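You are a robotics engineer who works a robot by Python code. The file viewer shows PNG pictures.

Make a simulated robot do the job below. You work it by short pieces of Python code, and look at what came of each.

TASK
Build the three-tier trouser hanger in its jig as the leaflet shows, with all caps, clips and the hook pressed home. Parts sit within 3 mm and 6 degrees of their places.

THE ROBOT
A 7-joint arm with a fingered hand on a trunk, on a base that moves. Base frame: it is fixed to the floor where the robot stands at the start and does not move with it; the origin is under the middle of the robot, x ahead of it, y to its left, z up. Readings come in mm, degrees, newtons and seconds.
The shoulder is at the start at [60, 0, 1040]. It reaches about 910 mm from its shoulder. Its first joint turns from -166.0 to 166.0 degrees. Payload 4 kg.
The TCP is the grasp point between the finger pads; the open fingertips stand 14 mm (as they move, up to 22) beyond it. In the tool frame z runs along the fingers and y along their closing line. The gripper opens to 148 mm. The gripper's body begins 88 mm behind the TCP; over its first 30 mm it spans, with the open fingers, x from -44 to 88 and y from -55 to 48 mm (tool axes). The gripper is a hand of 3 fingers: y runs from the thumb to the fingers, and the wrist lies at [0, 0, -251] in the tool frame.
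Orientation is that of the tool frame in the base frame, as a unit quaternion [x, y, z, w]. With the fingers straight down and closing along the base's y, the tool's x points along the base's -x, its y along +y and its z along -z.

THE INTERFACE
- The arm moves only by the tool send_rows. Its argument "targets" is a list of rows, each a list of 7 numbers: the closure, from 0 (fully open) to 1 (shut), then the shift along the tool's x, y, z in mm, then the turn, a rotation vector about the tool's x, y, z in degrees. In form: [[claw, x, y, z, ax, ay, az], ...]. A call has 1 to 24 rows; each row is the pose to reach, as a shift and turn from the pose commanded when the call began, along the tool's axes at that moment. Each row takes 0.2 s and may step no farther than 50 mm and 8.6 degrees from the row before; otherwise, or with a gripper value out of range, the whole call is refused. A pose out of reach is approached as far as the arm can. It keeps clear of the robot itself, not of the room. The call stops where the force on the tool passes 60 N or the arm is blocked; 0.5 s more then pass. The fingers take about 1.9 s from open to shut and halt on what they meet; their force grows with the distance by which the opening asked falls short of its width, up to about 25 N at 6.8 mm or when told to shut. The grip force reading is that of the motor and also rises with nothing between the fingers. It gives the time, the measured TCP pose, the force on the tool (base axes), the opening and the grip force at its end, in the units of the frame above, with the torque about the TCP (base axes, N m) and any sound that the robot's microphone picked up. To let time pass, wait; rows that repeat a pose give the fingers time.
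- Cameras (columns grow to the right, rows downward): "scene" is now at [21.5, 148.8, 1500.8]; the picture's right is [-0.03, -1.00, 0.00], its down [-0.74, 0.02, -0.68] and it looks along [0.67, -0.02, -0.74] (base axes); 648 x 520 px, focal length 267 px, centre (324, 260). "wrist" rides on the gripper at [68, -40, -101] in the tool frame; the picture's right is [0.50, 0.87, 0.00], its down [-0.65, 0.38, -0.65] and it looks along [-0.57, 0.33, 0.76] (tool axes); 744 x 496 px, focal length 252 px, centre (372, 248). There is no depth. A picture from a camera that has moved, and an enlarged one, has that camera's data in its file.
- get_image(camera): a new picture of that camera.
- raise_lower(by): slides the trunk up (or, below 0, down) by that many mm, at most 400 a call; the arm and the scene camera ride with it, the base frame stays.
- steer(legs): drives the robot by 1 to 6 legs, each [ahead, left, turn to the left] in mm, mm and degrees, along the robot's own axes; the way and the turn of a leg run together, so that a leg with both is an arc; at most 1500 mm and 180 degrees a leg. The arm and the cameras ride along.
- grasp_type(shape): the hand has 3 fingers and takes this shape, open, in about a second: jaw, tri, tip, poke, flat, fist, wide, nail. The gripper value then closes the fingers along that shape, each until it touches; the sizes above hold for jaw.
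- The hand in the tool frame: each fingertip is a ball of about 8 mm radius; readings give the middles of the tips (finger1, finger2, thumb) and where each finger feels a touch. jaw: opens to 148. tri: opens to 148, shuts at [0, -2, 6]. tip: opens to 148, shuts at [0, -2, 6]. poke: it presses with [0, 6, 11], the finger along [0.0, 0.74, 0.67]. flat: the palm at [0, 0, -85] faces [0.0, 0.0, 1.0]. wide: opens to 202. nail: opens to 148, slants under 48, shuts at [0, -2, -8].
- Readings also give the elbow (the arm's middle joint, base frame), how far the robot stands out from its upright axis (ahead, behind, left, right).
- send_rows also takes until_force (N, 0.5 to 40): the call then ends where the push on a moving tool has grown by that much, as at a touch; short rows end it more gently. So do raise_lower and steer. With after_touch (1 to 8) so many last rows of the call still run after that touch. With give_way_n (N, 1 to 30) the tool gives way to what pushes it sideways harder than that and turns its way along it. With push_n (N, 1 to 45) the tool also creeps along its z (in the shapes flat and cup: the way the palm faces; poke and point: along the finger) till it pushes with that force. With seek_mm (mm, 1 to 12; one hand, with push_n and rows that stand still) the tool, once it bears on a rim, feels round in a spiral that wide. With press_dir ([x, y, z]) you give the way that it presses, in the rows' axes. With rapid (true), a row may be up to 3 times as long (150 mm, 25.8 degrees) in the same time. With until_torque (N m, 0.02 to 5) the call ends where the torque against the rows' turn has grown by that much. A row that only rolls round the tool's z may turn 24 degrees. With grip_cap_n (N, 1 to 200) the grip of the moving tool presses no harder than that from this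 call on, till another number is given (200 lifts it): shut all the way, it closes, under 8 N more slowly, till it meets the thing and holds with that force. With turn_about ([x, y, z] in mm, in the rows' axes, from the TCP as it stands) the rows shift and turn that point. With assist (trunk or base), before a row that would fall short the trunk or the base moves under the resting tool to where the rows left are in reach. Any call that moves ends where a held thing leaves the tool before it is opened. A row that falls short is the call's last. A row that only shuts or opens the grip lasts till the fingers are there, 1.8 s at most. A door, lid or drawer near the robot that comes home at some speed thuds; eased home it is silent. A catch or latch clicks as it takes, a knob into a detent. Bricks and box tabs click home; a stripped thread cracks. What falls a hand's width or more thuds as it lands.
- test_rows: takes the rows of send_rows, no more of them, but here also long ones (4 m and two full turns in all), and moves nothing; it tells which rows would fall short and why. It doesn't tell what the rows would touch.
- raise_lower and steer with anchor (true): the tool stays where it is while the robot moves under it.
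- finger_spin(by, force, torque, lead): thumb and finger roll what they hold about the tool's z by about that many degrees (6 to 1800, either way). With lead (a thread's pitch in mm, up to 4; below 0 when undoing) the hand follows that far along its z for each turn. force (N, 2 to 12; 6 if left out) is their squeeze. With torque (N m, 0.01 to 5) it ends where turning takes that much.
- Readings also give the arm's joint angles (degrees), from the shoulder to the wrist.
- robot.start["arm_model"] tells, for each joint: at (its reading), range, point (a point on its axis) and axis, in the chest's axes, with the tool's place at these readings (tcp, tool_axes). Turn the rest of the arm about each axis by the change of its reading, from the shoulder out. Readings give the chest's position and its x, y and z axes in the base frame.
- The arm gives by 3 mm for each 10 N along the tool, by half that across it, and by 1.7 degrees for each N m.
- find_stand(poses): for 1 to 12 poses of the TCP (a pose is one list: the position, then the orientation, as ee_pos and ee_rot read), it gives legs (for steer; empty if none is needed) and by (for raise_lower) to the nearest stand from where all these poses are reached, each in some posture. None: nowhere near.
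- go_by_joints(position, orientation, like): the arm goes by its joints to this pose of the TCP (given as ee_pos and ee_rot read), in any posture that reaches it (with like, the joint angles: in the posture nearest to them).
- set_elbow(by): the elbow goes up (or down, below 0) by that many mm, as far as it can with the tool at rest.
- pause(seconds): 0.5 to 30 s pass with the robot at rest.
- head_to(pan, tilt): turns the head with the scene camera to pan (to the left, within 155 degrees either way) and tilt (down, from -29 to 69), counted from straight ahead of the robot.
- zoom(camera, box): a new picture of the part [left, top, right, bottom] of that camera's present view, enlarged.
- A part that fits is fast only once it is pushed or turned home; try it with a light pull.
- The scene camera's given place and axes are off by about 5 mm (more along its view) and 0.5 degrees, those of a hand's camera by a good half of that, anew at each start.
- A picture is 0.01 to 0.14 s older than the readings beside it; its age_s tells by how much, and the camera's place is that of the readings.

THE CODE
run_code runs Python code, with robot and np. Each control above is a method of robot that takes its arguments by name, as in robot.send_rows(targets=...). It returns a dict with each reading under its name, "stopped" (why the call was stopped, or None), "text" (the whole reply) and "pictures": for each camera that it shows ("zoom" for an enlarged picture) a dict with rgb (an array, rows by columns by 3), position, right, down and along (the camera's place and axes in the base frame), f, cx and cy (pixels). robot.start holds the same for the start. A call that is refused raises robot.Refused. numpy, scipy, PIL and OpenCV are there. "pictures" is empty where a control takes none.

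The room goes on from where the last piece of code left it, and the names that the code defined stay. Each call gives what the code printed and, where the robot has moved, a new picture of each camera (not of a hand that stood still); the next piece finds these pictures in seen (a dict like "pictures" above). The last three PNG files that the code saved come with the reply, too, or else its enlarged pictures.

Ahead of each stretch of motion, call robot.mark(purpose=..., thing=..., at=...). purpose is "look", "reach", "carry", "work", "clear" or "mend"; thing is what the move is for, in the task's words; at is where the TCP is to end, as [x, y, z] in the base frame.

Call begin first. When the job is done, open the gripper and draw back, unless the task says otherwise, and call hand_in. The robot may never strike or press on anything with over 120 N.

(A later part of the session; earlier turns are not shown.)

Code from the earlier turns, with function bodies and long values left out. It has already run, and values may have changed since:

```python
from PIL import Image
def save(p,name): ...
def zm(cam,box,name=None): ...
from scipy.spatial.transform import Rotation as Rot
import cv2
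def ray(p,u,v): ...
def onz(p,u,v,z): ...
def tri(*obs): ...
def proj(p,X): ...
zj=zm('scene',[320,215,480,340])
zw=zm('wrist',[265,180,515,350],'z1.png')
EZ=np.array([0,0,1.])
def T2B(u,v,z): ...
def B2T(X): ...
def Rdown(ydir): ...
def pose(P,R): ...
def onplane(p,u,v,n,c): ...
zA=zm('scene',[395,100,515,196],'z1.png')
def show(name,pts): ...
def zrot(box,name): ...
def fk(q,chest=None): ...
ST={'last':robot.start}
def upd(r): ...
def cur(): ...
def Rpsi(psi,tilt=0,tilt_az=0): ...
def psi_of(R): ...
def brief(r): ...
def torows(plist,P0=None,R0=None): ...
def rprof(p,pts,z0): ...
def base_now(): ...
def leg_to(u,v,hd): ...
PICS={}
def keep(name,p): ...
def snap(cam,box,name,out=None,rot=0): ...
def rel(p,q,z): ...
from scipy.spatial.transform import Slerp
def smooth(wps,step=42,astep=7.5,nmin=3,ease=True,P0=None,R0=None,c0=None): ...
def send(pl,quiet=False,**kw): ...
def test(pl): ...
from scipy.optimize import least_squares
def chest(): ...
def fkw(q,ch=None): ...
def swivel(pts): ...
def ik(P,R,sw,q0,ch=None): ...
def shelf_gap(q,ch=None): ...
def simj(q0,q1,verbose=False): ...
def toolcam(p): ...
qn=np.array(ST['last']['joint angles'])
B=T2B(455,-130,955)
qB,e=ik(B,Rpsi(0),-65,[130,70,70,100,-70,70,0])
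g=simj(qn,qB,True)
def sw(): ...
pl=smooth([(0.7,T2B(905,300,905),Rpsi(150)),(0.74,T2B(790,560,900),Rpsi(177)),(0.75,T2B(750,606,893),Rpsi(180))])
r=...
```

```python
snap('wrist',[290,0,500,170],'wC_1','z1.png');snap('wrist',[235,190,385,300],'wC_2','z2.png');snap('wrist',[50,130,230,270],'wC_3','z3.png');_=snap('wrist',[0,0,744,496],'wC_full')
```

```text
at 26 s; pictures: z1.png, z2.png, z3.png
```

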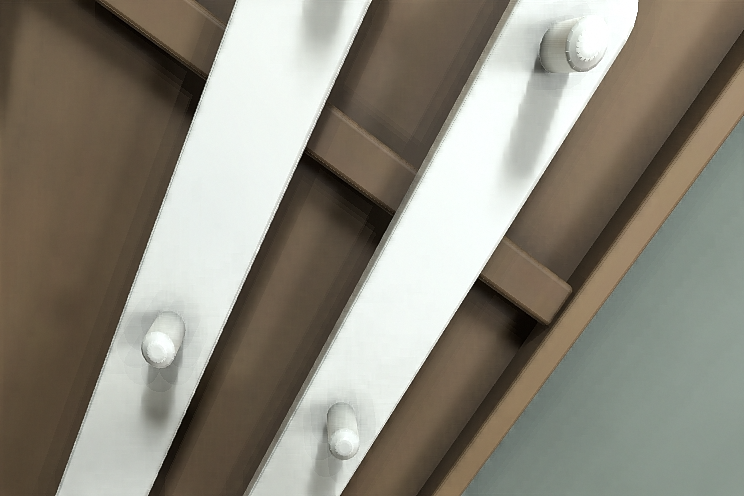

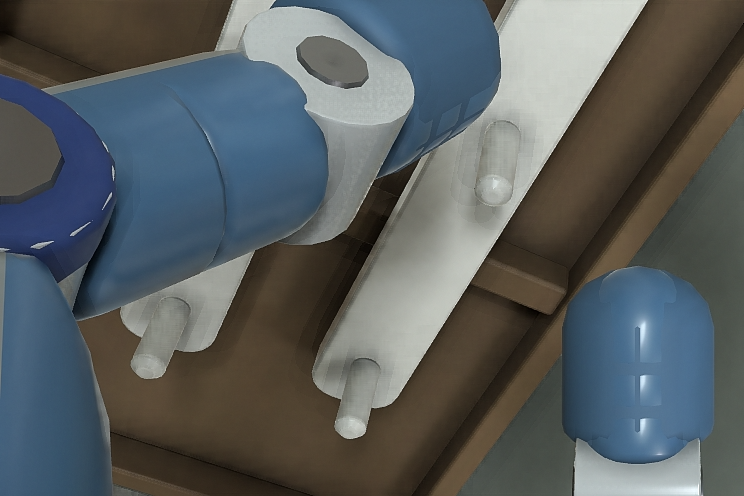

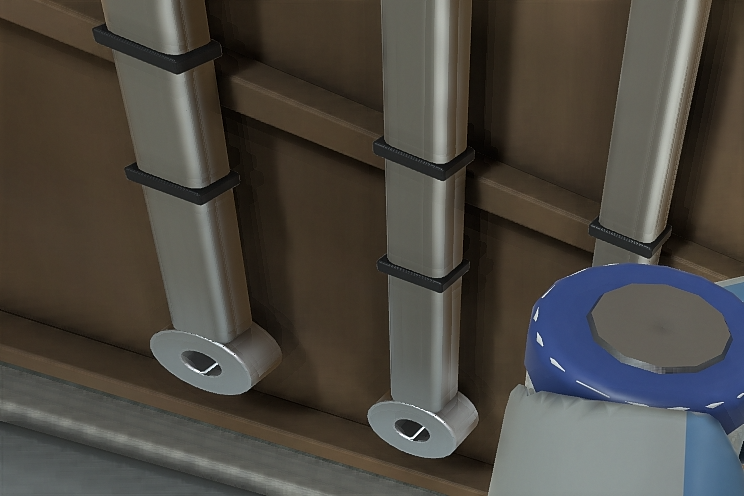

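```python
snap('scene',[222,310,312,380],'sC_1','z1.png');snap('scene',[510,410,648,520],'sC_2','z2.png')
Image.fromarray(PICS['wB_1']['rgb'].astype(np.uint8)).save('z3.png')
for t in ST['last']['fingertips']:
    P,R=cur();print(proj(PICS['sC_1'],P+R@np.array(t)))
```

```text
[361.6 349.9]
[244.4 341.5]
[323.8 250.4]
at 26 s; pictures: z1.png, z2.png, z3.png
```

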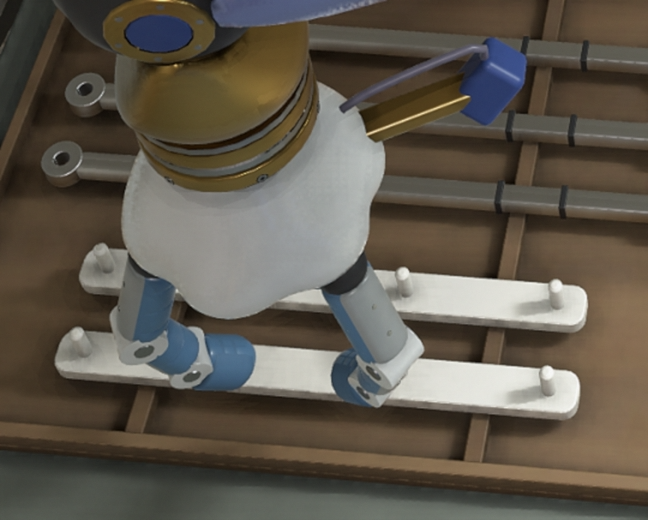

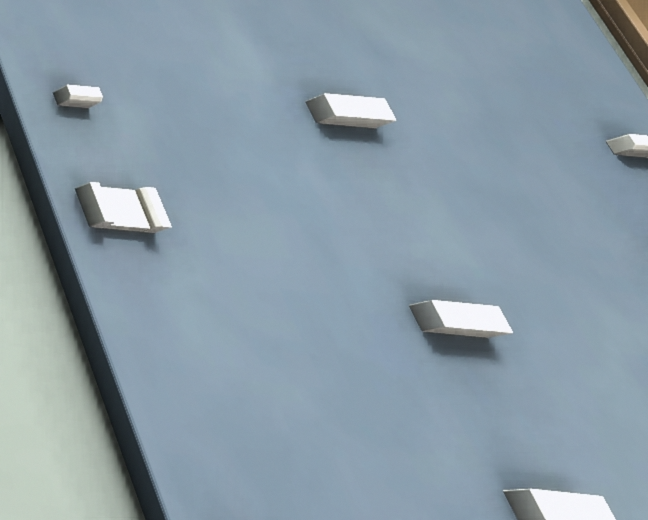

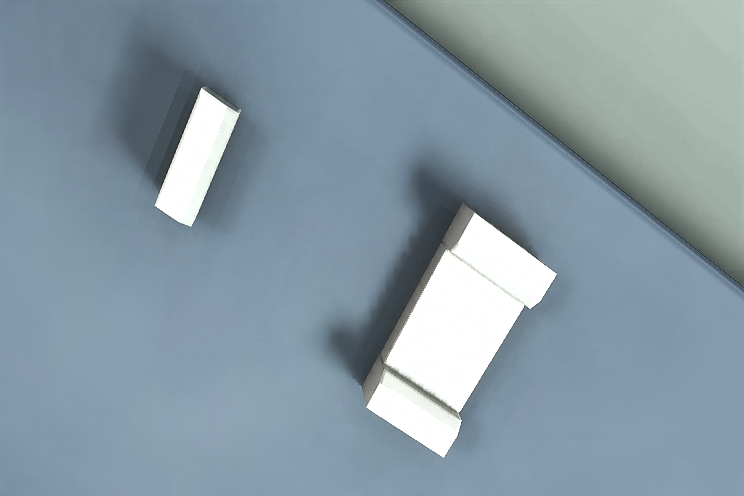

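```python
for n,p in (('zj',zj),('zA',zA)): PICS[n]=dict(p,cam='scene')
PICS['zw']=dict(zw,cam='wrist')
def quad(name,seed,frac=0.85):
    im=np.asarray(PICS[name]['rgb']).astype(np.float32);g=im.min(axis=2)
    k=4;x0,y0=max(0,seed[0]-70),max(0,seed[1]-70);sub=g[y0:seed[1]+70,x0:seed[0]+70]
    sub=cv2.resize(sub,None,fx=k,fy=k,interpolation=cv2.INTER_CUBIC)
    m=(sub>g[seed[1],seed[0]]*frac).astype(np.uint8);n,lab=cv2.connectedComponents(m)
    m=(lab==lab[(seed[1]-y0)*k,(seed[0]-x0)*k]).astype(np.uint8)
    c=max(cv2.findContours(m,cv2.RETR_EXTERNAL,cv2.CHAIN_APPROX_NONE)[0],key=len)
    for eps in np.arange(2,40):
        a=cv2.approxPolyDP(cv2.convexHull(c),float(eps),True)
        if len(a)<=4: break
    return (a[:,0]+0.5)/k+[x0,y0]
for n,seeds in {'wA_3':[(247,113),(392,179),(518,238),(662,303)],'wB_3':[(201,95),(370,165),(514,226),(674,295)],'zw':[(376,215),(340,291),(310,352)]}.items():
    for s in seeds: print(n,quad(n,s).round(1).tolist())
```

```text
wA_3 [[249.1, 78.6], [272.6, 90.6], [242.4, 147.4], [220.4, 137.1]]
wA_3 [[419.6, 158.4], [384.6, 209.6], [365.1, 200.4], [398.6, 150.1]]
wA_3 [[547.6, 219.4], [508.6, 263.6], [491.6, 255.9], [529.6, 211.4]]
wA_3 [[691.9, 287.1], [649.4, 324.9], [634.4, 318.6], [676.9, 280.4]]
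wB_3 [[204.9, 57.1], [230.6, 68.6], [198.9, 129.9], [174.1, 118.4]]
wB_3 [[400.9, 143.6], [362.6, 196.6], [340.9, 187.6], [376.6, 134.1]]
wB_3 [[545.6, 207.4], [502.6, 253.6], [483.4, 245.6], [526.1, 199.4]]
wB_3 [[705.6, 279.1], [657.4, 316.9], [641.4, 309.9], [689.6, 271.6]]
zw [[348.1, 214.6], [353.9, 203.4], [403.6, 215.6], [396.9, 226.9]]
zw [[315.1, 288.6], [320.4, 280.1], [365.1, 290.4], [360.4, 299.9]]
zw [[287.1, 351.6], [292.4, 344.1], [333.4, 352.6], [328.4, 360.6]]
at 26 s; pictures: none, as the robot has not moved
```

```python
OBS=[]  # (pic, point, u, v, sigma px)
def ob(pic,d,s=1.5):
    for k,q in d.items(): OBS.append((pic,k,q[0],q[1],s))
def q4(pic,nm,nl,fl,fr,nr,s=1.5): ob(pic,{nm+'nl':nl,nm+'fl':fl,nm+'fr':fr,nm+'nr':nr},s)
q4('wA_3','s1',(250.5,78.3),(273,90.3),(242.6,147.4),(220.2,137.1))
q4('wA_3','s2',(398.6,149),(420,158.2),(384.4,209.6),(365,200.2))
q4('wA_3','s3',(529,211),(548,220),(508,264),(491.3,255.5))
q4('wA_3','s4',(675.5,280.4),(692,288),(648.8,325),(634,318))
q4('wB_3','s1',(204,57),(230,68.6),(199,130),(174,119))
q4('wB_3','s2',(377.3,133.3),(401,143.6),(362,197),(340.5,187.4))
q4('wB_3','s3',(526,199),(546,207.6),(502,254),(483,245.4))
q4('wB_3','s4',(689.4,271.3),(706,279),(657.6,317.3),(641.4,310.3))
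q4('zw','s1',(404,214.5),(397,227),(348,215),(354,203.4))
q4('zw','s2',(365.6,289.8),(360.6,300),(315,289.5),(320,280))
q4('zw','s3',(333.7,352),(329,360.8),(287,352.2),(292,344))
q4('sC_2','s4',(335,117),(324,93),(385,97),(396,121),2)
q4('sC_2','s3',(445,327),(432,300),(499,305),(513,333),2)
ob('sC_2',{'s2fl':(529,489),'s2fr':(603,496)},2)
q4('zj','s1',(354,350),(349,340),(389,332),(394,342),2)
q4('zj','s2',(314,280),(309,271),(348,264),(353,273),2)
q4('zj','s3',(279,216),(275,208),(311,202),(315,210),2)
q4('zj','s4',(238,144),(234,137),(268,131),(272,138),2)
ob('wA_1',{'cn_nl':(456,234),'cn_fl':(534,294),'cn_nr':(370,409),'cn_fr':(436,452)})
ob('wB_1',{'cn_nl':(474,211),'cn_fl':(557,274),'cn_nr':(367,408),'cn_fr':(444,458)})
OBS[-8]=('wA_1','cn_nl',465,242,3)
ob('wA_2',{'cf_fl':(311,172),'sf_fl':(411,298),'jig_fl':(690,361)},2)
ob('wB_2',{'cf_fl':(302,138),'sf_fl':(393,255),'jig_fl':(649,312)},2)
ob('zj',{'jig_fl':(34,118)},2);ob('sA_jig',{'jig_fl':(36,24)},2);ob('zw',{'jig_fl':(437,486)},2)
ob('wC_1',{'r1p4':(591,40),'r1p3':(345,444),'r2p3':(159,350)},2)
ob('wC_2',{'r1p2':(494,192),'r1p1':(349,430),'r2p1':(147,369)},2)
ob('sA_rails',{'r1p1':(76,260),'r1p2':(232,273),'r1p3':(389,286),'r1p4':(547,299),'r2p1':(99,176),'r2p3':(403,200)},1.5)
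ob('zA',{'r1p1':(50,185),'r1p2':(125,238),'r1p3':(203,293),'r1p4':(286,352),'r2p1':(88,161),'r2p3':(241,266)},1.5)
ob('wC_3',{'e3l':(201,362),'e2l':(412,430)});ob('sA_tray',{'e3l':(119,138),'e2l':(95,200)});ob('zA',{'e3l':(165,81),'e2l':(126,103)})
FIX=[] # (pic, world point, u, v, sigma)
def tipw(p,i):
    t=np.array(p['tips']);r=np.mean(np.hypot(t[:,0],t[:,1]));a=np.radians([30,150,270][i])
    return np.array(p['ee_pos'])+Rot.from_quat(p['ee_rot']).as_matrix()@np.array([r*np.cos(a),r*np.sin(a),6])
FIX+= [('sC_1',tipw(PICS['sC_1'],0),355,372,4),('sC_1',tipw(PICS['sC_1'],1),233,358,4),('wC_2',tipw(PICS['wC_2'],1),639,341,8),('wA_3',tipw(PICS['wA_3'],1),384,338,5),('wB_3',tipw(PICS['wB_3'],1),398,265,5)]
CAL={'wrist':np.zeros(6),'scene':np.zeros(6)}
def corr(p,cal=None):
    d=(cal or CAL)[p['cam']];A=np.column_stack([p['right'],p['down'],p['along']]).astype(float)
    U,_,Vt=np.linalg.svd(A);A=U@Vt
    A2=A@Rot.from_rotvec(np.radians(d[3:])).as_matrix()
    return dict(position=np.array(p['position'])+A@d[:3],right=A2[:,0],down=A2[:,1],along=A2[:,2],f=p['f'],cx=p['cx'],cy=p['cy'])
PTS={}
def ba(verbose=True,extra=None):
    names=sorted({o[1] for o in OBS});names=[n for n in names if sum(o[1]==n for o in OBS)>=2]
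    X0=np.array([tri(*[(corr(PICS[o[0]]),o[2],o[3]) for o in OBS if o[1]==n])[0] for n in names]);ix={n:i for i,n in enumerate(names)}
    oo=[o for o in OBS if o[1] in ix];pn=sorted({o[0] for o in oo}|{f[0] for f in FIX})
    def f(x):
        cal={'wrist':x[:6],'scene':x[6:12]};X=x[12:].reshape(-1,3);C={n:corr(PICS[n],cal) for n in pn}
        res=[(proj(C[o[0]],X[ix[o[1]]])-o[2:4])/o[4] for o in oo]+[(proj(C[o[0]],o[1])-o[2:4])/o[4] for o in FIX]
        res.append(x[:12]/np.array([1.8,1.8,2.5,.2,.2,.2,3,3,5,.35,.35,.35]))
        if extra: res.append(extra({n:X[i] for n,i in ix.items()}))
        return np.concatenate(res)
    s=least_squares(f,np.concatenate([CAL['wrist'],CAL['scene'],X0.ravel()]),loss='soft_l1',f_scale=1.5)
    CAL['wrist']=s.x[:6];CAL['scene']=s.x[6:12]
    for n,i in ix.items(): PTS[n]=s.x[12+3*i:15+3*i]
    cov=np.linalg.inv(s.jac.T@s.jac);sd=np.sqrt(np.diag(cov))
    print('wrist',np.round(s.x[:6],2).tolist(),'sd',np.round(sd[:6],2).tolist());print('scene',np.round(s.x[6:12],2).tolist(),'sd',np.round(sd[6:12],2).tolist())
    rs=s.fun[:2*(len(oo)+len(FIX))].reshape(-1,2);print('rms',np.sqrt((rs**2).mean()))
    for o,e in zip(oo+FIX,rs):
        if np.linalg.norm(e)>2: print('  big',o[0],o[1],e*o[4])
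    if verbose:
        for n,i in ix.items(): print(n,B2T(PTS[n]),'sd',sd[12+3*i:15+3*i])
ba()
```

```text
wrist [0.77, -2.23, -0.83, -0.78, 0.61, -0.07] sd [0.73, 0.78, 0.87, 0.13, 0.13, 0.12]
scene [4.15, 1.98, 7.63, 0.41, -0.24, -0.11] sd [1.52, 1.3, 0.93, 0.06, 0.1, 0.03]
rms 0.8922299474227922
  big wA_3 s2fl [-1.   2.8]
  big wA_3 s2fr [-1.9  2.4]
  big wB_3 s1nl [ 0.8 -3.7]
  big wA_1 cn_nl [-8.8  3.3]
  big wA_1 cn_fl [-4.3  0.5]
  big wA_1 cn_nr [0.3 5.8]
  big wA_1 cn_fr [1.2 3.1]
  big wB_1 cn_fl [ 3.2 -0.4]
  big wA_2 cf_fl [-1.5  3.9]
  big wB_2 cf_fl [ 1.6 -4.1]
  big zw jig_fl [-1.5 -6. ]
  big wB_3 [498.9 -57.1 947.2] [ -0.5 -10.7]
cf_fl [595.4 -62.2 853.5] sd [7.4 1.7 8.9]
cn_fl [500.3 -66.5 721.1] sd [15.9  2.6 61.4]
cn_fr [452.7 -87.  904.6] sd [ 4.   1.4 13.5]
cn_nl [455.7 -65.4 818.6] sd [ 7.3  1.  41.1]
cn_nr [445.  -90.9 881.8] sd [2.3 1.2 9.9]
e2l [875.  748.4 841.8] sd [0.6 1.4 1.5]
e3l [914.7 748.2 841.7] sd [0.9 1.6 1.7]
jig_fl [726.  -46.5 839.5] sd [1.5 0.6 1.6]
r1p1 [753.8 707.4 857.1] sd [0.5 0.8 1.2]
r1p2 [754.4 642.  856.6] sd [0.5 0.6 1.3]
r1p3 [755.1 577.1 856.4] sd [0.5 0.5 1.3]
r1p4 [755.6 512.2 856.2] sd [0.5 0.5 1.3]
r2p1 [791.1 709.9 856.8] sd [0.5 0.9 1.3]
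r2p3 [792.  579.2 857. ] sd [0.5 0.6 1.5]
s1fl [ 432.3 -201.5  856.6] sd [0.5 0.6 1.5]
s1fr [ 432.3 -231.4  856.1] sd [0.5 0.7 1.4]
s1nl [ 423.1 -201.3  856.1] sd [0.5 0.6 1.5]
s1nr [ 423.1 -231.1  856.1] sd [0.5 0.7 1.4]
s2fl [ 495.8 -199.8  857.9] sd [0.7 0.7 1.6]
s2fr [ 496.3 -230.3  857.4] sd [0.6 0.7 1.5]
s2nl [ 486.4 -200.2  857.6] sd [0.8 0.7 1.7]
s2nr [ 487.2 -230.   857.1] sd [0.7 0.7 1.6]
s3fl [ 560.4 -199.6  857.7] sd [0.9 0.7 1.6]
s3fr [ 561.2 -229.6  857.6] sd [0.8 0.7 1.6]
s3nl [ 550.6 -199.5  857.9] sd [0.8 0.7 1.6]
s3nr [ 551.  -228.8  858.2] sd [0.8 0.8 1.6]
s4fl [ 645.4 -199.   857.1] sd [1.4 0.8 1.7]
s4fr [ 646.1 -228.9  857.2] sd [1.5 1.  1.8]
s4nl [ 634.8 -198.6  857.5] sd [1.3 0.8 1.7]
s4nr [ 635.5 -228.   857.9] sd [1.4 1.  1.8]
sf_fl [636.5 -69.  855.7] sd [7.2 1.4 7.1]
at 26 s; pictures: none, as the robot has not moved
```

```python
OBS=[o for o in OBS if not (o[0]=='wA_1' and o[1]=='cn_nl')]
ob('wA_1',{'cn_nl':(458,235)},2.5)
PN={}
def pkey(p): return (p['cam'],)+tuple(np.round(p['position'],1))
def corr(p,cal=None,pn=None):
    d=(cal or CAL)[p['cam']];A=np.column_stack([p['right'],p['down'],p['along']]).astype(float)
    U,_,Vt=np.linalg.svd(A);A=U@Vt
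    A2=A@Rot.from_rotvec(np.radians(d[3:])).as_matrix();pos=np.array(p['position'])+A@d[:3]
    n=(PN if pn is None else pn).get(pkey(p))
    if n is not None:
        Q=Rot.from_rotvec(np.radians(n[3:])).as_matrix();piv=np.array(p.get('ee_pos',p['position'])) if p['cam']=='wrist' else pos
        pos=piv+Q@(pos-piv)+n[:3];A2=Q@A2
    return dict(position=pos,right=A2[:,0],down=A2[:,1],along=A2[:,2],f=p['f'],cx=p['cx'],cy=p['cy'])
PICS['zw']['ee_pos']=np.array(robot.start['ee_pos'])
SIG={'wrist':np.array([.5,.5,.5,.15,.15,.15]),'scene':np.array([.5,.5,.5,.05,.05,.05])}
def ba(verbose=True,extra=None,showp=None):
    names=sorted({o[1] for o in OBS});names=[n for n in names if sum(o[1]==n for o in OBS)>=2]
    X0=np.array([PTS[n] if n in PTS and 800<PTS[n][2]<900 else onz(corr(PICS[[o for o in OBS if o[1]==n][0][0]]),*[o for o in OBS if o[1]==n][0][2:4],850) for n in names]);ix={n:i for i,n in enumerate(names)}
    oo=[o for o in OBS if o[1] in ix];pn=sorted({o[0] for o in oo}|{f[0] for f in FIX})
    keys=sorted({pkey(PICS[n]) for n in pn});K=len(keys);off=12+6*K
    sig=np.concatenate([SIG[k[0]] for k in keys])
    def f(x):
        cal={'wrist':x[:6],'scene':x[6:12]};X=x[off:].reshape(-1,3);pnz={k:x[12+6*i:18+6*i] for i,k in enumerate(keys)}
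        C={n:corr(PICS[n],cal,pnz) for n in pn}
        res=[(proj(C[o[0]],X[ix[o[1]]])-o[2:4])/o[4] for o in oo]
        res+=[(proj(corr(PICS[o[0]],cal,{}) if PICS[o[0]]['cam']=='wrist' else C[o[0]],o[1])-o[2:4])/o[4] for o in FIX]
        res.append(x[:12]/np.array([1.8,1.8,2.5,.22,.22,.22,3,3,5,.35,.35,.35]));res.append(x[12:off]/sig)
        res.append((X[:,2]-850)/15)
        if extra: res.append(extra({n:X[i] for n,i in ix.items()}))
        return np.concatenate(res)
    s=least_squares(f,np.concatenate([CAL['wrist'],CAL['scene'],np.concatenate([PN.get(k,np.zeros(6)) for k in keys]),X0.ravel()]),loss='soft_l1',f_scale=2,max_nfev=25,x_scale='jac')
    CAL['wrist']=s.x[:6];CAL['scene']=s.x[6:12]
    for i,k in enumerate(keys): PN[k]=s.x[12+6*i:18+6*i]
    for n,i in ix.items(): PTS[n]=s.x[off+3*i:off+3+3*i]
    cov=np.linalg.inv(s.jac.T@s.jac);sd=np.sqrt(np.diag(cov))
    print('wrist',np.round(s.x[:6],2).tolist(),'sd',np.round(sd[:6],2).tolist());print('scene',np.round(s.x[6:12],2).tolist(),'sd',np.round(sd[6:12],2).tolist())
    rs=s.fun[:2*(len(oo)+len(FIX))].reshape(-1,2);print('rms',np.sqrt((rs**2).mean()))
    for o,e in zip(oo+FIX,rs):
        if np.linalg.norm(e)>2: print('  big',o[0],o[1],e*o[4])
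    if verbose:
        for k in keys: print([n for n in pn if pkey(PICS[n])==k][0],np.round(PN[k],2).tolist())
        for n,i in ix.items():
            if showp is None or n.startswith(showp): print(n,B2T(PTS[n]),'sd',sd[off+3*i:off+3+3*i])
def ex(X):
    z=np.array([X[n][2] for n in X if n[0]=='s' and n[1] in '123']);zp=np.array([X[n][2] for n in X if n[0]=='r' and n[2]=='p'])
    return np.concatenate([(z-z.mean())/0.2,(zp-zp.mean())/0.2])
ba(extra=ex)
```

```text
wrist [1.39, -0.89, 0.13, -0.12, 0.27, 0.01] sd [0.73, 0.74, 1.09, 0.15, 0.15, 0.13]
scene [2.82, 1.93, 9.05, 0.36, -0.13, -0.03] sd [2.09, 1.69, 1.4, 0.11, 0.14, 0.07]
rms 0.34649846463386585
zA [-0.05, 0.18, 0.09, 0.03, -0.0, 0.02]
zj [-0.22, -0.25, -0.08, -0.02, 0.03, -0.03]
sA_jig [-0.14, -0.11, -0.12, -0.01, 0.02, -0.0]
sC_1 [0.23, 0.2, -0.01, 0.04, -0.03, 0.01]
zw [-0.11, 0.17, -0.05, 0.03, 0.09, 0.08]
wA_1 [0.36, -0.73, 0.53, -0.12, -0.14, 0.01]
wB_1 [-0.05, 0.58, -0.27, 0.03, 0.02, -0.06]
wC_1 [0.14, -0.04, -0.03, 0.02, -0.03, 0.02]
cf_fl [592.8 -62.7 854.8] sd [5.6 1.4 6.9]
cn_fl [465.2 -63.9 853.4] sd [ 3.4  0.9 13.3]
cn_fr [465.1 -94.5 855.2] sd [ 3.2  1.2 11. ]
cn_nl [452.7 -64.1 830.7] sd [ 2.7  0.9 15.3]
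cn_nr [449.5 -94.8 854.5] sd [2.1 1.2 9.5]
e2l [876.4 748.5 840.6] sd [1.  1.7 1.7]
e3l [916.2 748.1 840.8] sd [1.2 1.9 1.8]
jig_fl [726.4 -47.6 836.5] sd [1.6 0.9 1.8]
r1p1 [754.7 707.6 855.5] sd [0.8 1.  1.3]
r1p2 [754.9 642.2 855.5] sd [0.7 0.9 1.3]
r1p3 [755.2 577.2 855.4] sd [0.7 0.8 1.3]
r1p4 [755.4 512.1 855.5] sd [0.7 0.8 1.3]
r2p1 [791.9 709.9 855.4] sd [0.8 1.1 1.3]
r2p3 [792.4 579.5 855.5] sd [0.7 0.8 1.3]
s1fl [ 431.5 -203.   852.5] sd [0.7 0.8 1.2]
s1fr [ 431.3 -232.8  852.5] sd [0.7 0.9 1.2]
s1nl [ 422.3 -202.7  852.5] sd [0.7 0.8 1.2]
s1nr [ 422.  -232.5  852.5] sd [0.7 0.9 1.2]
s2fl [ 496.1 -201.9  852.5] sd [0.7 0.8 1.2]
s2fr [ 496.4 -232.3  852.5] sd [0.8 0.8 1.2]
s2nl [ 486.5 -202.2  852.5] sd [0.8 0.8 1.2]
s2nr [ 486.9 -231.9  852.5] sd [0.8 0.8 1.2]
s3fl [ 561.3 -201.7  852.5] sd [0.9 0.8 1.2]
s3fr [ 561.6 -231.8  852.5] sd [0.9 0.8 1.2]
s3nl [ 551.4 -201.6  852.5] sd [0.8 0.8 1.2]
s3nr [ 551.8 -231.3  852.5] sd [0.9 0.8 1.2]
s4fl [ 646.8 -201.2  852. ] sd [1.5 1.1 1.7]
s4fr [ 647.4 -231.5  851.8] sd [1.6 1.2 1.8]
s4nl [ 636.1 -200.8  852.5] sd [1.4 1.1 1.8]
s4nr [ 636.8 -230.6  852.5] sd [1.5 1.2 1.8]
sf_fl [637.8 -69.9 852.3] sd [6.2 1.4 6.2]
at 26 s; pictures: none, as the robot has not moved
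```

```python
def C(n): return corr(PICS[n])
def vert(n,q,X):
    o,d=ray(C(n),*q);t=((X[:2]-o[:2])@d[:2])/(d[:2]@d[:2]);Y=o+d*t
    return round(Y[2],1),round(float(np.linalg.norm(Y[:2]-X[:2])),1)
def pz(n,q,z): return B2T(onz(C(n),*q,z))
for n,q,k in [('wC_1',(565,47),'r1p4'),('wC_1',(341,418),'r1p3'),('wC_1',(168,329),'r2p3'),('wC_2',(500,137),'r1p2'),('wC_2',(365,369),'r1p1'),('wC_2',(174,310),'r2p1')]: print(k,vert(n,q,PTS[k]))
for z in (836.5,838.5):
    print(z,'r1 far edge',pz('wC_1',(420,170),z),pz('wC_1',(252,490),z),'near',pz('wC_1',(506,236),z),pz('wC_1',(345,490),z))
    print('  r2 far',pz('wC_1',(208,78),z),pz('wC_1',(57,490),z),'near',pz('wC_1',(328,103),z),pz('wC_1',(152,490),z))
    print('  end',pz('wC_2',(348,400),z), 'rim',pz('wC_1',(600,258),z-5),pz('wC_1',(618,276),z-5))
def view(n,box,k=4,out='z1.png',marks=()):
    im=Image.fromarray(np.asarray(PICS[n]['rgb']).astype(np.uint8)).crop(box);im=im.resize((im.width*k,im.height*k),Image.BICUBIC)
    a=np.array(im)
    for X in marks:
        q=(proj(C(n),X)-box[:2])*k;cv2.drawMarker(a,(int(round(q[0])),int(round(q[1]))),(255,0,0),cv2.MARKER_CROSS,9,1)
    Image.fromarray(a).save(out)
view('sC_1',(440,340,620,460),4,'z1.png',[T2B(746,530,z) for z in (838,834,830,826)])
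view('wC_1',(280,80,500,280),3,'z2.png')
```

```text
r1p4 (np.float64(842.1), 0.4)
r1p3 (np.float64(841.0), 0.2)
r2p3 (np.float64(842.1), 0.3)
r1p2 (np.float64(840.8), 0.5)
r1p1 (np.float64(839.7), 0.1)
r2p1 (np.float64(840.1), 0.0)
836.5 r1 far edge [764.8 536.  836.5] [763.4 602.  836.5] near [745.5 536.  836.5] [745.3 591.5 836.5]
  r2 far [801.8 543.5 836.5] [801.5 624.  836.5] near [783.2 536.4 836.5] [783.  613.3 836.5]
  end [753.6 721.9 836.5] rim [726.2 529.7 831.5] [721.  530.1 831.5]
838.5 r1 far edge [765.1 536.  838.5] [763.7 601.2 838.5] near [746.  536.  838.5] [745.8 590.8 838.5]
  r2 far [801.6 543.4 838.5] [801.4 622.9 838.5] near [783.3 536.4 838.5] [783.  612.3 838.5]
  end [754.1 719.5 838.5] rim [727.  529.8 833.5] [721.8 530.2 833.5]
at 26 s; pictures: z1.png, z2.png
```

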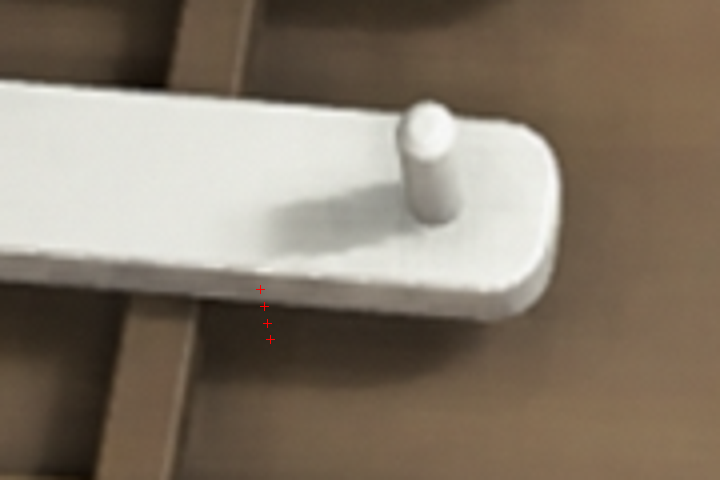

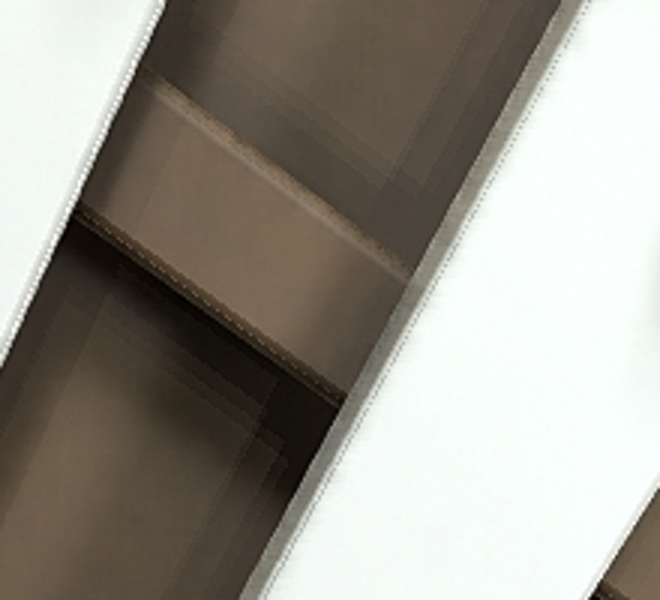

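```python
def line(P,R,c,step=8,n=None):
    P0,R0=cur();c0=ST['c']
    n=n or max(1,int(np.ceil(max(np.linalg.norm(P-P0)/step,np.degrees(Rot.from_matrix(R0.T@R).magnitude())/6))))
    sl=Slerp([0,1],Rot.from_matrix([R0,R]))
    return [(c,P0+(P-P0)*(i+1)/n,sl((i+1)/n).as_matrix()) for i in range(n)]
def mk(purpose,thing,P): robot.mark(purpose=purpose,thing=thing,at=[float(a) for a in P])
G=T2B(749.3,609.9,843.5);RG=Rpsi(180.2)
mk('reach','first side rail',G)
pl=smooth([(0.772,T2B(749.3,609.9,868),RG),(0.772,G,RG)],step=9,ease=False)
r=send(pl,until_force=5)
```

```text
t 28.2 stop: None | uvz [748.8 610.1 844.5] psi -179.6 zax [-0.1  0.2] | F [ 0.1 -0.   0.2] Tq [0.02, -0.0, -0.03] w 34.8 g 0.1
   q [-1.9, 85.1, 76.1, 101.9, -87.8, 75.2, -77.6] elbow [ 780.3  297.5 1173.5] chest [ 388.6  248.6 1154.9] tips [[20.8, 13.1, 6.6], [-21.8, 12.9, 6.3], [-0.2, -25.5, 6.6]]
   > joints allow a turn about the tool's z of: [250.0, -90.0]
at 28 s; pictures: scene, wrist
```

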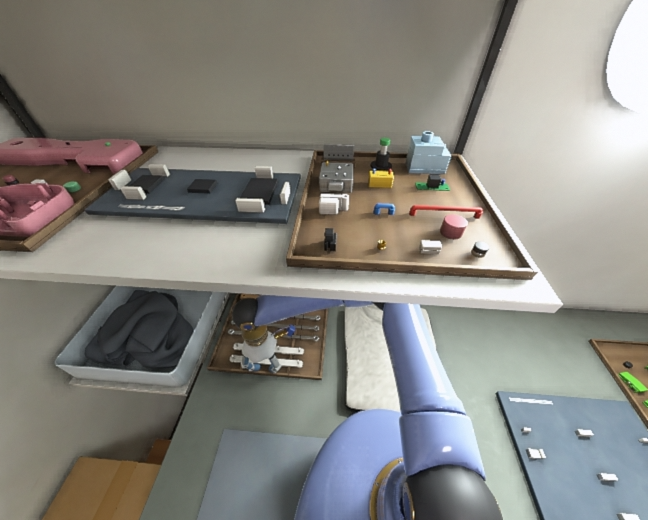

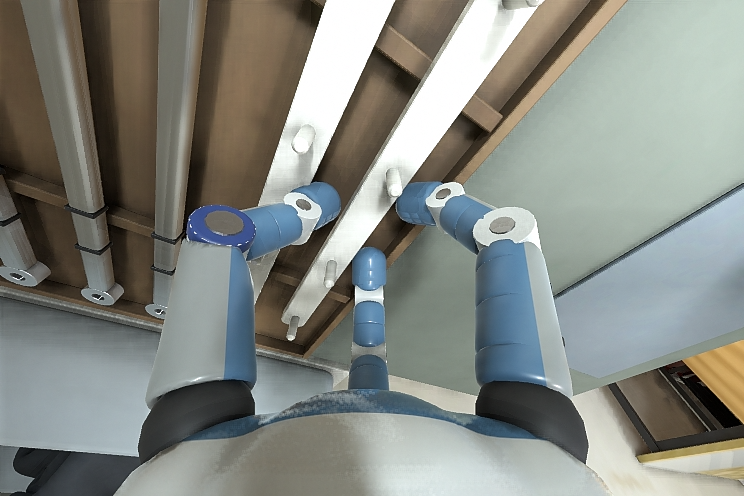

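```python
snap('wrist',[270,110,450,230],'wD_1','z1.png');snap('wrist',[250,235,410,350],'wD_2','z2.png');snap('wrist',[0,190,180,330],'wD_3','z3.png')
for k in ('r1p3','r2p3'): print(k,proj(C('wD_1'),PTS[k]))
for k in ('r1p2','r1p1'): print(k,proj(C('wD_2'),PTS[k]))
for k in ('e3l','e2l'): print(k,proj(C('wD_3'),PTS[k]))
```

```text
r1p3 [512.9 330.9]
r2p3 [132.1 151. ]
r1p2 [361.5 211. ]
r1p1 [195.5 444. ]
e3l [ 52.5 305. ]
e2l [340.5 378.3]
at 28 s; pictures: z1.png, z2.png, z3.png
```

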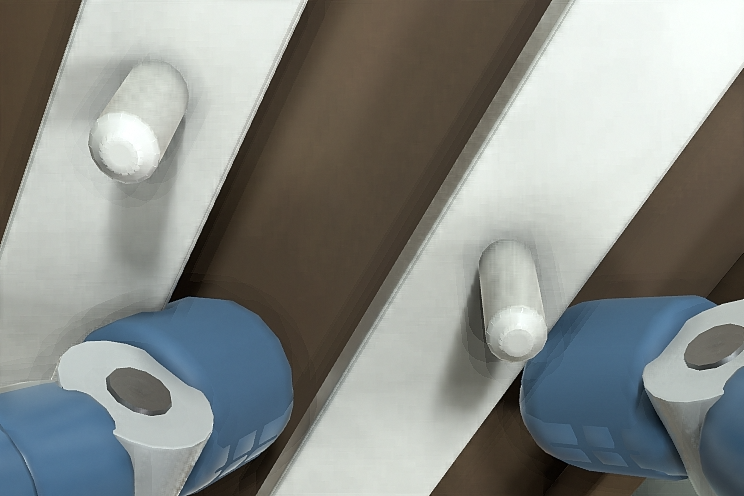

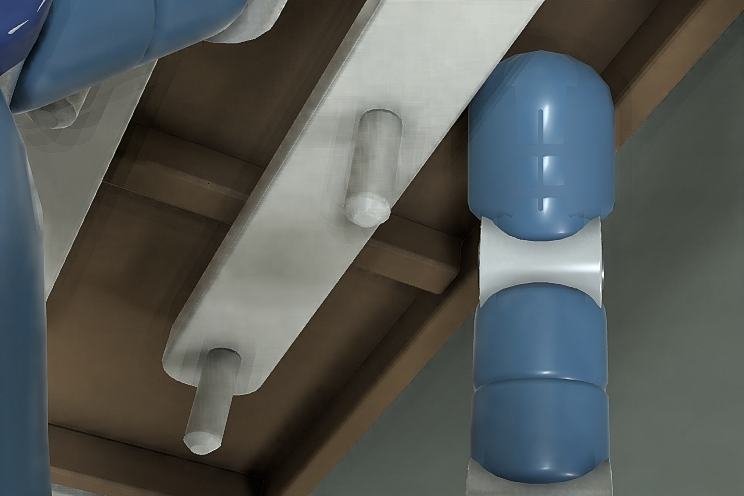

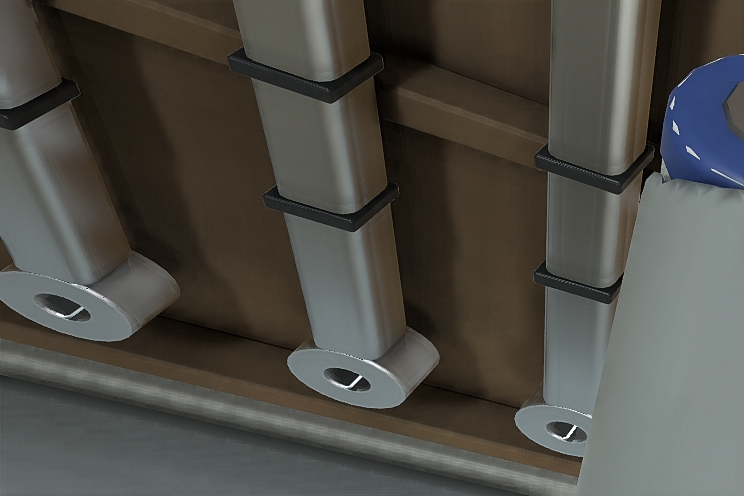

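```python
ob('wD_1',{'r1p3':(517,343)},2.5);ob('wD_2',{'r1p2':(369,215),'r1p1':(203,447)},2.5);ob('wD_3',{'e3l':(63,308),'e2l':(347,380)},2)
ba(extra=ex,showp=('r','e','s2'))
P,R=cur();print('TCP corrected',B2T(P+PN[pkey(PICS['wD_1'])][:3]))
```

```text
wrist [1.36, -1.07, -0.19, -0.17, 0.28, 0.01] sd [0.71, 0.73, 1.07, 0.15, 0.15, 0.13]
scene [2.8, 1.94, 8.88, 0.36, -0.14, -0.04] sd [2.07, 1.69, 1.38, 0.11, 0.14, 0.07]
rms 0.3527030940565326
zA [-0.05, 0.19, 0.08, 0.03, 0.0, 0.02]
zj [-0.21, -0.26, -0.06, -0.02, 0.03, -0.03]
sA_jig [-0.17, -0.1, -0.12, -0.02, 0.03, -0.0]
sC_1 [0.24, 0.2, -0.01, 0.04, -0.03, 0.01]
zw [-0.11, 0.18, -0.06, 0.03, 0.1, 0.08]
wA_1 [0.35, -0.73, 0.54, -0.12, -0.14, 0.02]
wB_1 [-0.03, 0.56, -0.28, 0.03, 0.02, -0.05]
wD_1 [0.53, -0.1, -0.02, 0.04, 0.01, -0.02]
wC_1 [-0.32, 0.06, 0.0, 0.01, -0.0, 0.03]
e2l [876.1 748.5 840.6] sd [0.9 1.6 1.5]
e3l [915.9 748.2 840.8] sd [1.1 1.7 1.6]
r1p1 [754.2 707.6 855.7] sd [0.7 1.  1.2]
r1p2 [754.5 642.1 855.7] sd [0.7 0.9 1.2]
r1p3 [754.9 577.4 855.7] sd [0.7 0.7 1.2]
r1p4 [755.1 512.1 855.7] sd [0.7 0.7 1.2]
r2p1 [791.5 709.9 855.7] sd [0.7 1.  1.2]
r2p3 [792.  579.5 855.7] sd [0.7 0.8 1.2]
s2fl [ 496.1 -201.8  852.7] sd [0.7 0.8 1.2]
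s2fr [ 496.4 -232.2  852.7] sd [0.8 0.8 1.2]
s2nl [ 486.5 -202.1  852.7] sd [0.7 0.8 1.2]
s2nr [ 486.9 -231.9  852.7] sd [0.8 0.8 1.2]
TCP corrected [749.2 609.9 844.5]
at 28 s; pictures: none, as the robot has not moved
```

```python
P,R=cur()
r=send([(0.85,P-EZ*1.0,R),(1,P-EZ*1.0,R),(1,P-EZ*1.0,R)],grip_cap_n=15)
if r['width']>20:
    mk('carry','first side rail',T2B(524,-78,860))
    P,R=cur()
    r=send([(1,P+EZ*h,R) for h in (6,18,36,50)])
```

```text
t 29.5 stop: None | uvz [748.5 611.5 842.4] psi -179.6 zax [-0.1  0.2] | F [-0.1 -1.   0.6] Tq [0.03, -0.01, 0.0] w 24.5 g 14.8
   q [-1.9, 85.2, 76.0, 101.8, -87.9, 75.0, -77.6] elbow [ 783.4  295.8 1175.8] chest [ 388.6  248.6 1154.9] tips [[9.0, 8.4, 2.0], [-8.0, 8.0, 3.2], [-0.2, -21.9, 4.6]]
   > mean force: [0.01, -0.03, -0.04]
   > touch: [[8.9, 2.8, 2.6], [-8.7, 1.6, 4.1], [0.3, -16.6, 5.7]]
   > joints allow a turn about the tool's z of: [250.0, -90.0]
t 30.8 stop: None | uvz [748.1 611.6 894. ] psi -179.6 zax [-0.1  0.2] | F [ 0.1 -0.  -0.2] Tq [0.0, 0.0, 0.02] w 21.7 g 15.3
   q [-0.8, 80.6, 81.2, 102.9, -82.6, 79.2, -78.2] elbow [ 782.5  288.8 1199.3] chest [ 389.3  248.3 1150.7] tips [[7.3, 7.2, 1.9], [-6.9, 7.2, 2.8], [0.1, -21.2, 5.4]]
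   > touch: [[7.1, 1.7, 3.7], [-6.2, 1.4, 4.2], [0.3, -15.8, 4.8]]
   > joints allow a turn about the tool's z of: [350.0, -90.0]
at 31 s; pictures: scene, wrist
```

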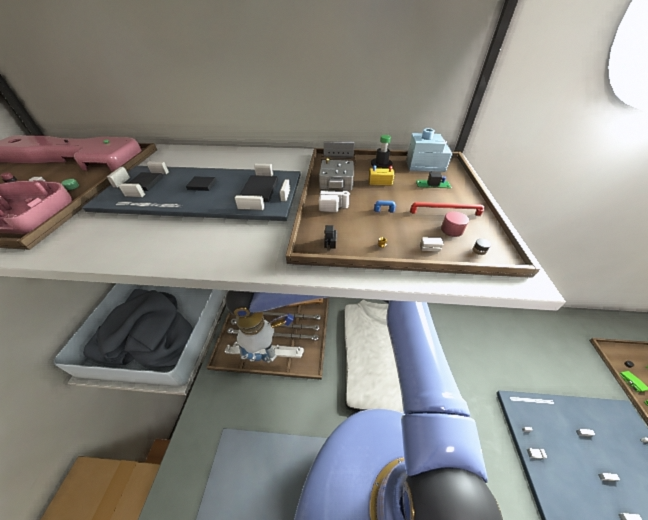

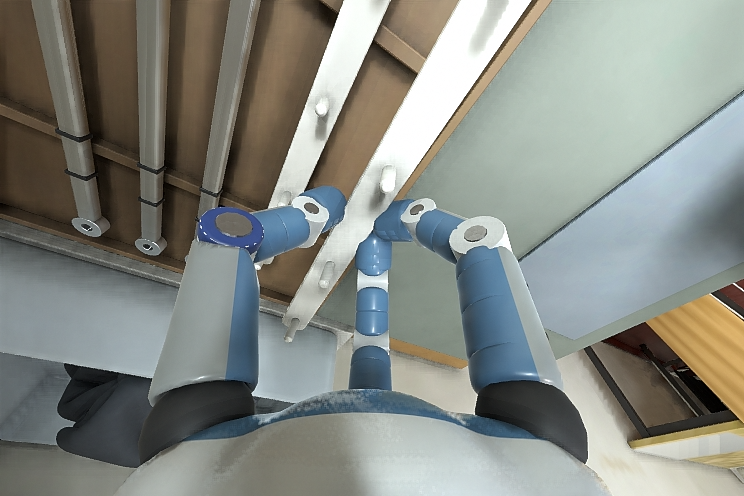

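```python
snap('wrist',[330,0,540,210],'wE_1','z1.png');snap('wrist',[250,235,410,350],'wE_2','z2.png');_=snap('scene',[215,315,315,385],'sE','z3.png')
```

```text
at 31 s; pictures: z1.png, z2.png, z3.png
```

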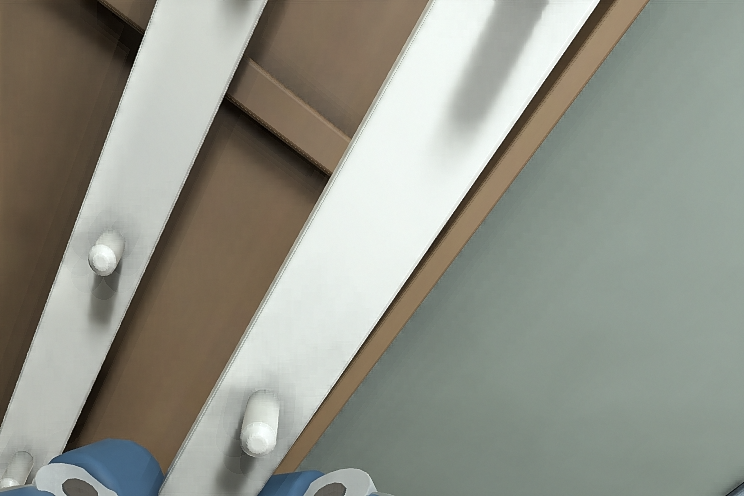

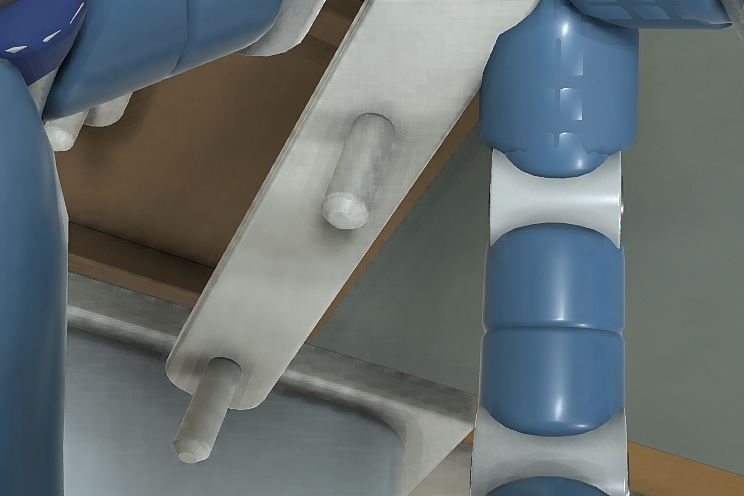

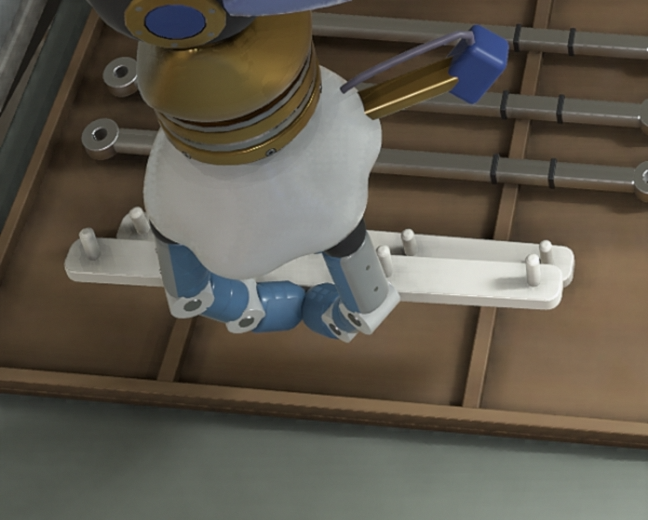

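```python
def toolpose(n):
    p=PICS[n];return np.array(p['ee_pos'],float),Rot.from_quat(p['ee_rot']).as_matrix()
def fitpose(pts,lines,P0,R0,prior=None,quiet=False):
    """pts: (pic, model xyz, u, v, sigma); lines: (pic, A, B, u, v, sigma). Pose in the base frame."""
    cams={o[0]:C(o[0]) for o in list(pts)+list(lines)}
    def f(x):
        R=R0@Rot.from_rotvec(np.radians(x[3:])).as_matrix();P=P0+R0@x[:3];res=[]
        for n,m,u,v,s in pts: res+=list((proj(cams[n],P+R@np.array(m,float))-[u,v])/s)
        for n,A,B,u,v,s in lines:
            a=proj(cams[n],P+R@np.array(A,float));b=proj(cams[n],P+R@np.array(B,float));d=(b-a)/np.linalg.norm(b-a)
            res.append((d[0]*(v-a[1])-d[1]*(u-a[0]))/s)
        if prior is not None: res+=list(x/np.array(prior))
        return np.array(res)
    s=least_squares(f,np.zeros(6));x=s.x
    sd=np.sqrt(np.diag(np.linalg.pinv(s.jac.T@s.jac)))
    if not quiet: print('fit',x,'sd',sd,'res',s.fun)
    return P0+R0@x[:3],R0@Rot.from_rotvec(np.radians(x[3:])).as_matrix()
def inhand(Po,Ro,n=None):
    P,R=toolpose(n) if n else cur();t=R.T@(Po-P);Q=R.T@Ro
    print('in hand',t,Rot.from_matrix(Q).as_rotvec(degrees=True));return t,Q
def toolfor(Po,Ro,H):
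    t,Q=H;R=Ro@Q.T;return Po-R@t,R
PX={1:-97.8,2:-32.6,3:32.6,4:97.8}
def tipm(i): return (PX[i],0,-15)
def basem(i): return (PX[i],0,0)
EA=((-50,-8.7,0),(50,-8.7,0));EB=((-50,9,0.3),(50,9,0.3))
P,R=cur()
pts=[('wE_1',tipm(3),259,446,2),('wE_1',basem(3),263,405,3),('wE_2',tipm(2),346,217,2),('wE_2',basem(2),375,127,3),('wE_2',tipm(1),187,457,2),('wE_2',basem(1),225,367,3),('sE',tipm(1),86,233,2),('sE',tipm(3),384,250,2),('sE',tipm(4),533,259,2)]
lines=[('wE_1',*EA,432,0,3),('wE_1',*EA,337,170,3),('wE_1',*EA,167,490,3),('wE_1',*EB,598,0,3),('wE_1',*EB,420,262,3),('wE_1',*EB,258,492,3),('wE_2',*EA,372,0,3),('wE_2',*EA,175,352,3),('wE_2',*EB,480,92,3),('wE_2',*EB,275,385,3)]
Po,Ro=fitpose(pts,lines,P,R);H=inhand(Po,Ro)
```

```text
fit [ 3.5 -9.2  2.6 -5.6  0.  -1.3] sd [0.3 0.2 0.4 0.8 0.2 0.1] res [-0.6 -1.1 -0.7  1.1 -0.7 -0.2 -1.5  2.7  2.2 -1.7 -1.   2.2  1.4  0.8
  1.1  0.9  1.7  0.7 -0.7 -0.7  2.  -0.6  0.2 -0.7  0.2  0.2  0.5 -0.3]
in hand [ 3.5 -9.2  2.6] [-5.6  0.  -1.3]
at 31 s; pictures: none, as the robot has not moved
```

```python
Po,Ro=fitpose(pts[:6],lines,P,R);H=inhand(Po,Ro)
for i in (1,3,4): print(proj(C('sE'),Po+Ro@np.array(tipm(i))))
print('rod eye in scene',proj(C('sE'),PTS['e2l']),'r2p1',proj(C('sE'),PTS['r2p1']),'r2p3',proj(C('sE'),PTS['r2p3']))
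print('r2 in wrist',pz('wE_1',(103,262),855.7),pz('wE_2',(59,140),855.7))
snap('wrist',[50,130,230,270],'wE_3','z1.png');print([proj(C('wE_3'),PTS[k]) for k in ('e3l','e2l')])
print(PICS['sE']['position'],PICS['sC_1']['position'])
```

```text
fit [ 4.  -9.3  2.2 -5.5  0.1 -1.3] sd [0.6 0.3 0.8 0.8 0.4 0.1] res [ 0.  -1.8 -0.4  0.6 -0.4 -0.3 -1.3  2.4  2.2 -1.6 -1.1  2.1 -0.6 -0.6
  2.  -0.7  0.1 -0.7  0.3  0.3  0.4 -0.2]
in hand [ 4.  -9.3  2.2] [-5.5  0.1 -1.3]
[ 89.9 234.3]
[387.3 251.1]
[537.6 259.6]
rod eye in scene [120.5  72.2] r2p1 [133.8 216.2] r2p3 [407.4 237.8]
r2 in wrist [794.  578.  855.7] [793.6 706.4 855.7]
[array([184.7, 353.1]), array([400.6, 423.6])]
[ 312.7  488.9 1614.8] [ 312.7  488.8 1616.8]
at 31 s; pictures: z1.png
```

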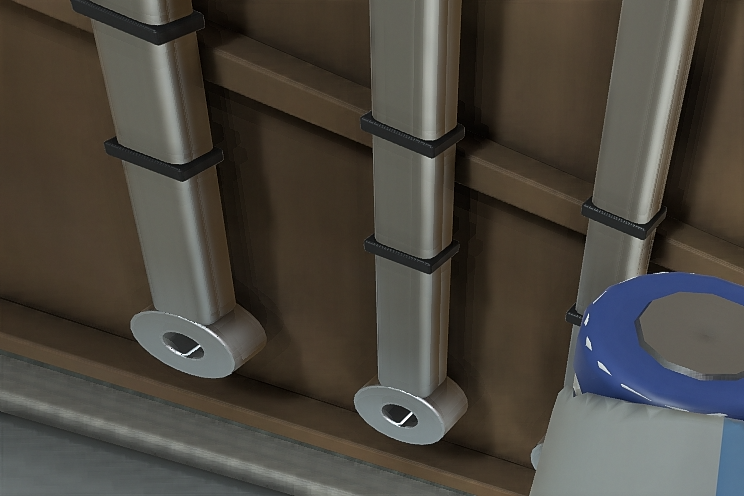

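```python
for L in (15,16,17,18):
    def tipm(i): return (PX[i],0,-L)
    pts=[('wE_1',tipm(3),259,446,2),('wE_1',basem(3),263,405,3),('wE_2',tipm(2),346,217,2),('wE_2',basem(2),375,127,3),('wE_2',tipm(1),187,457,2),('wE_2',basem(1),225,367,3),('sE',tipm(1),86,233,2),('sE',tipm(3),384,250,2),('sE',tipm(4),533,259,2)]
    print(L);Po,Ro=fitpose(pts,lines,P,R)
view('wE_2',(130,310,300,480),4,'z1.png');view('wE_2',(290,90,420,240),4,'z2.png');view('wE_1',(210,360,320,480),5,'z3.png')
```

```text
15
fit [ 3.5 -9.2  2.6 -5.6  0.  -1.3] sd [0.3 0.2 0.4 0.8 0.2 0.1] res [-0.6 -1.1 -0.7  1.1 -0.7 -0.2 -1.5  2.7  2.2 -1.7 -1.   2.2  1.4  0.8
  1.1  0.9  1.7  0.7 -0.7 -0.7  2.  -0.6  0.2 -0.7  0.2  0.2  0.5 -0.3]
16
fit [ 3.4 -9.   3.5 -6.1 -0.1 -1.3] sd [0.3 0.2 0.4 0.8 0.2 0.1] res [-0.7 -0.8 -0.5  0.8 -0.9  0.4 -0.8  1.5  1.8 -0.9 -0.4  1.1  1.2  0.7
  1.   0.9  1.6  0.8 -0.9 -0.8  1.9 -0.3  0.4 -0.6  0.   0.1  0.7 -0.1]
17
fit [ 3.2 -8.7  4.4 -6.6 -0.2 -1.3] sd [0.3 0.2 0.4 0.7 0.2 0.1] res [-0.8 -0.6 -0.4  0.4 -1.2  1.  -0.1  0.4  1.4 -0.1  0.2  0.   1.1  0.5
  0.9  0.9  1.5  0.9 -1.1 -1.   1.8 -0.1  0.6 -0.4 -0.1  0.   0.9 -0. ]
18
fit [ 3.1 -8.5  5.4 -7.  -0.3 -1.2] sd [0.4 0.2 0.4 0.7 0.2 0.1] res [-1.  -0.3 -0.2  0.1 -1.5  1.5  0.5 -0.7  1.   0.6  0.8 -1.   0.9  0.3
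  0.7  1.   1.4  1.1 -1.2 -1.1  1.7  0.2  0.8 -0.3 -0.3 -0.1  1.   0.1]
at 31 s; pictures: z1.png, z2.png, z3.png
```

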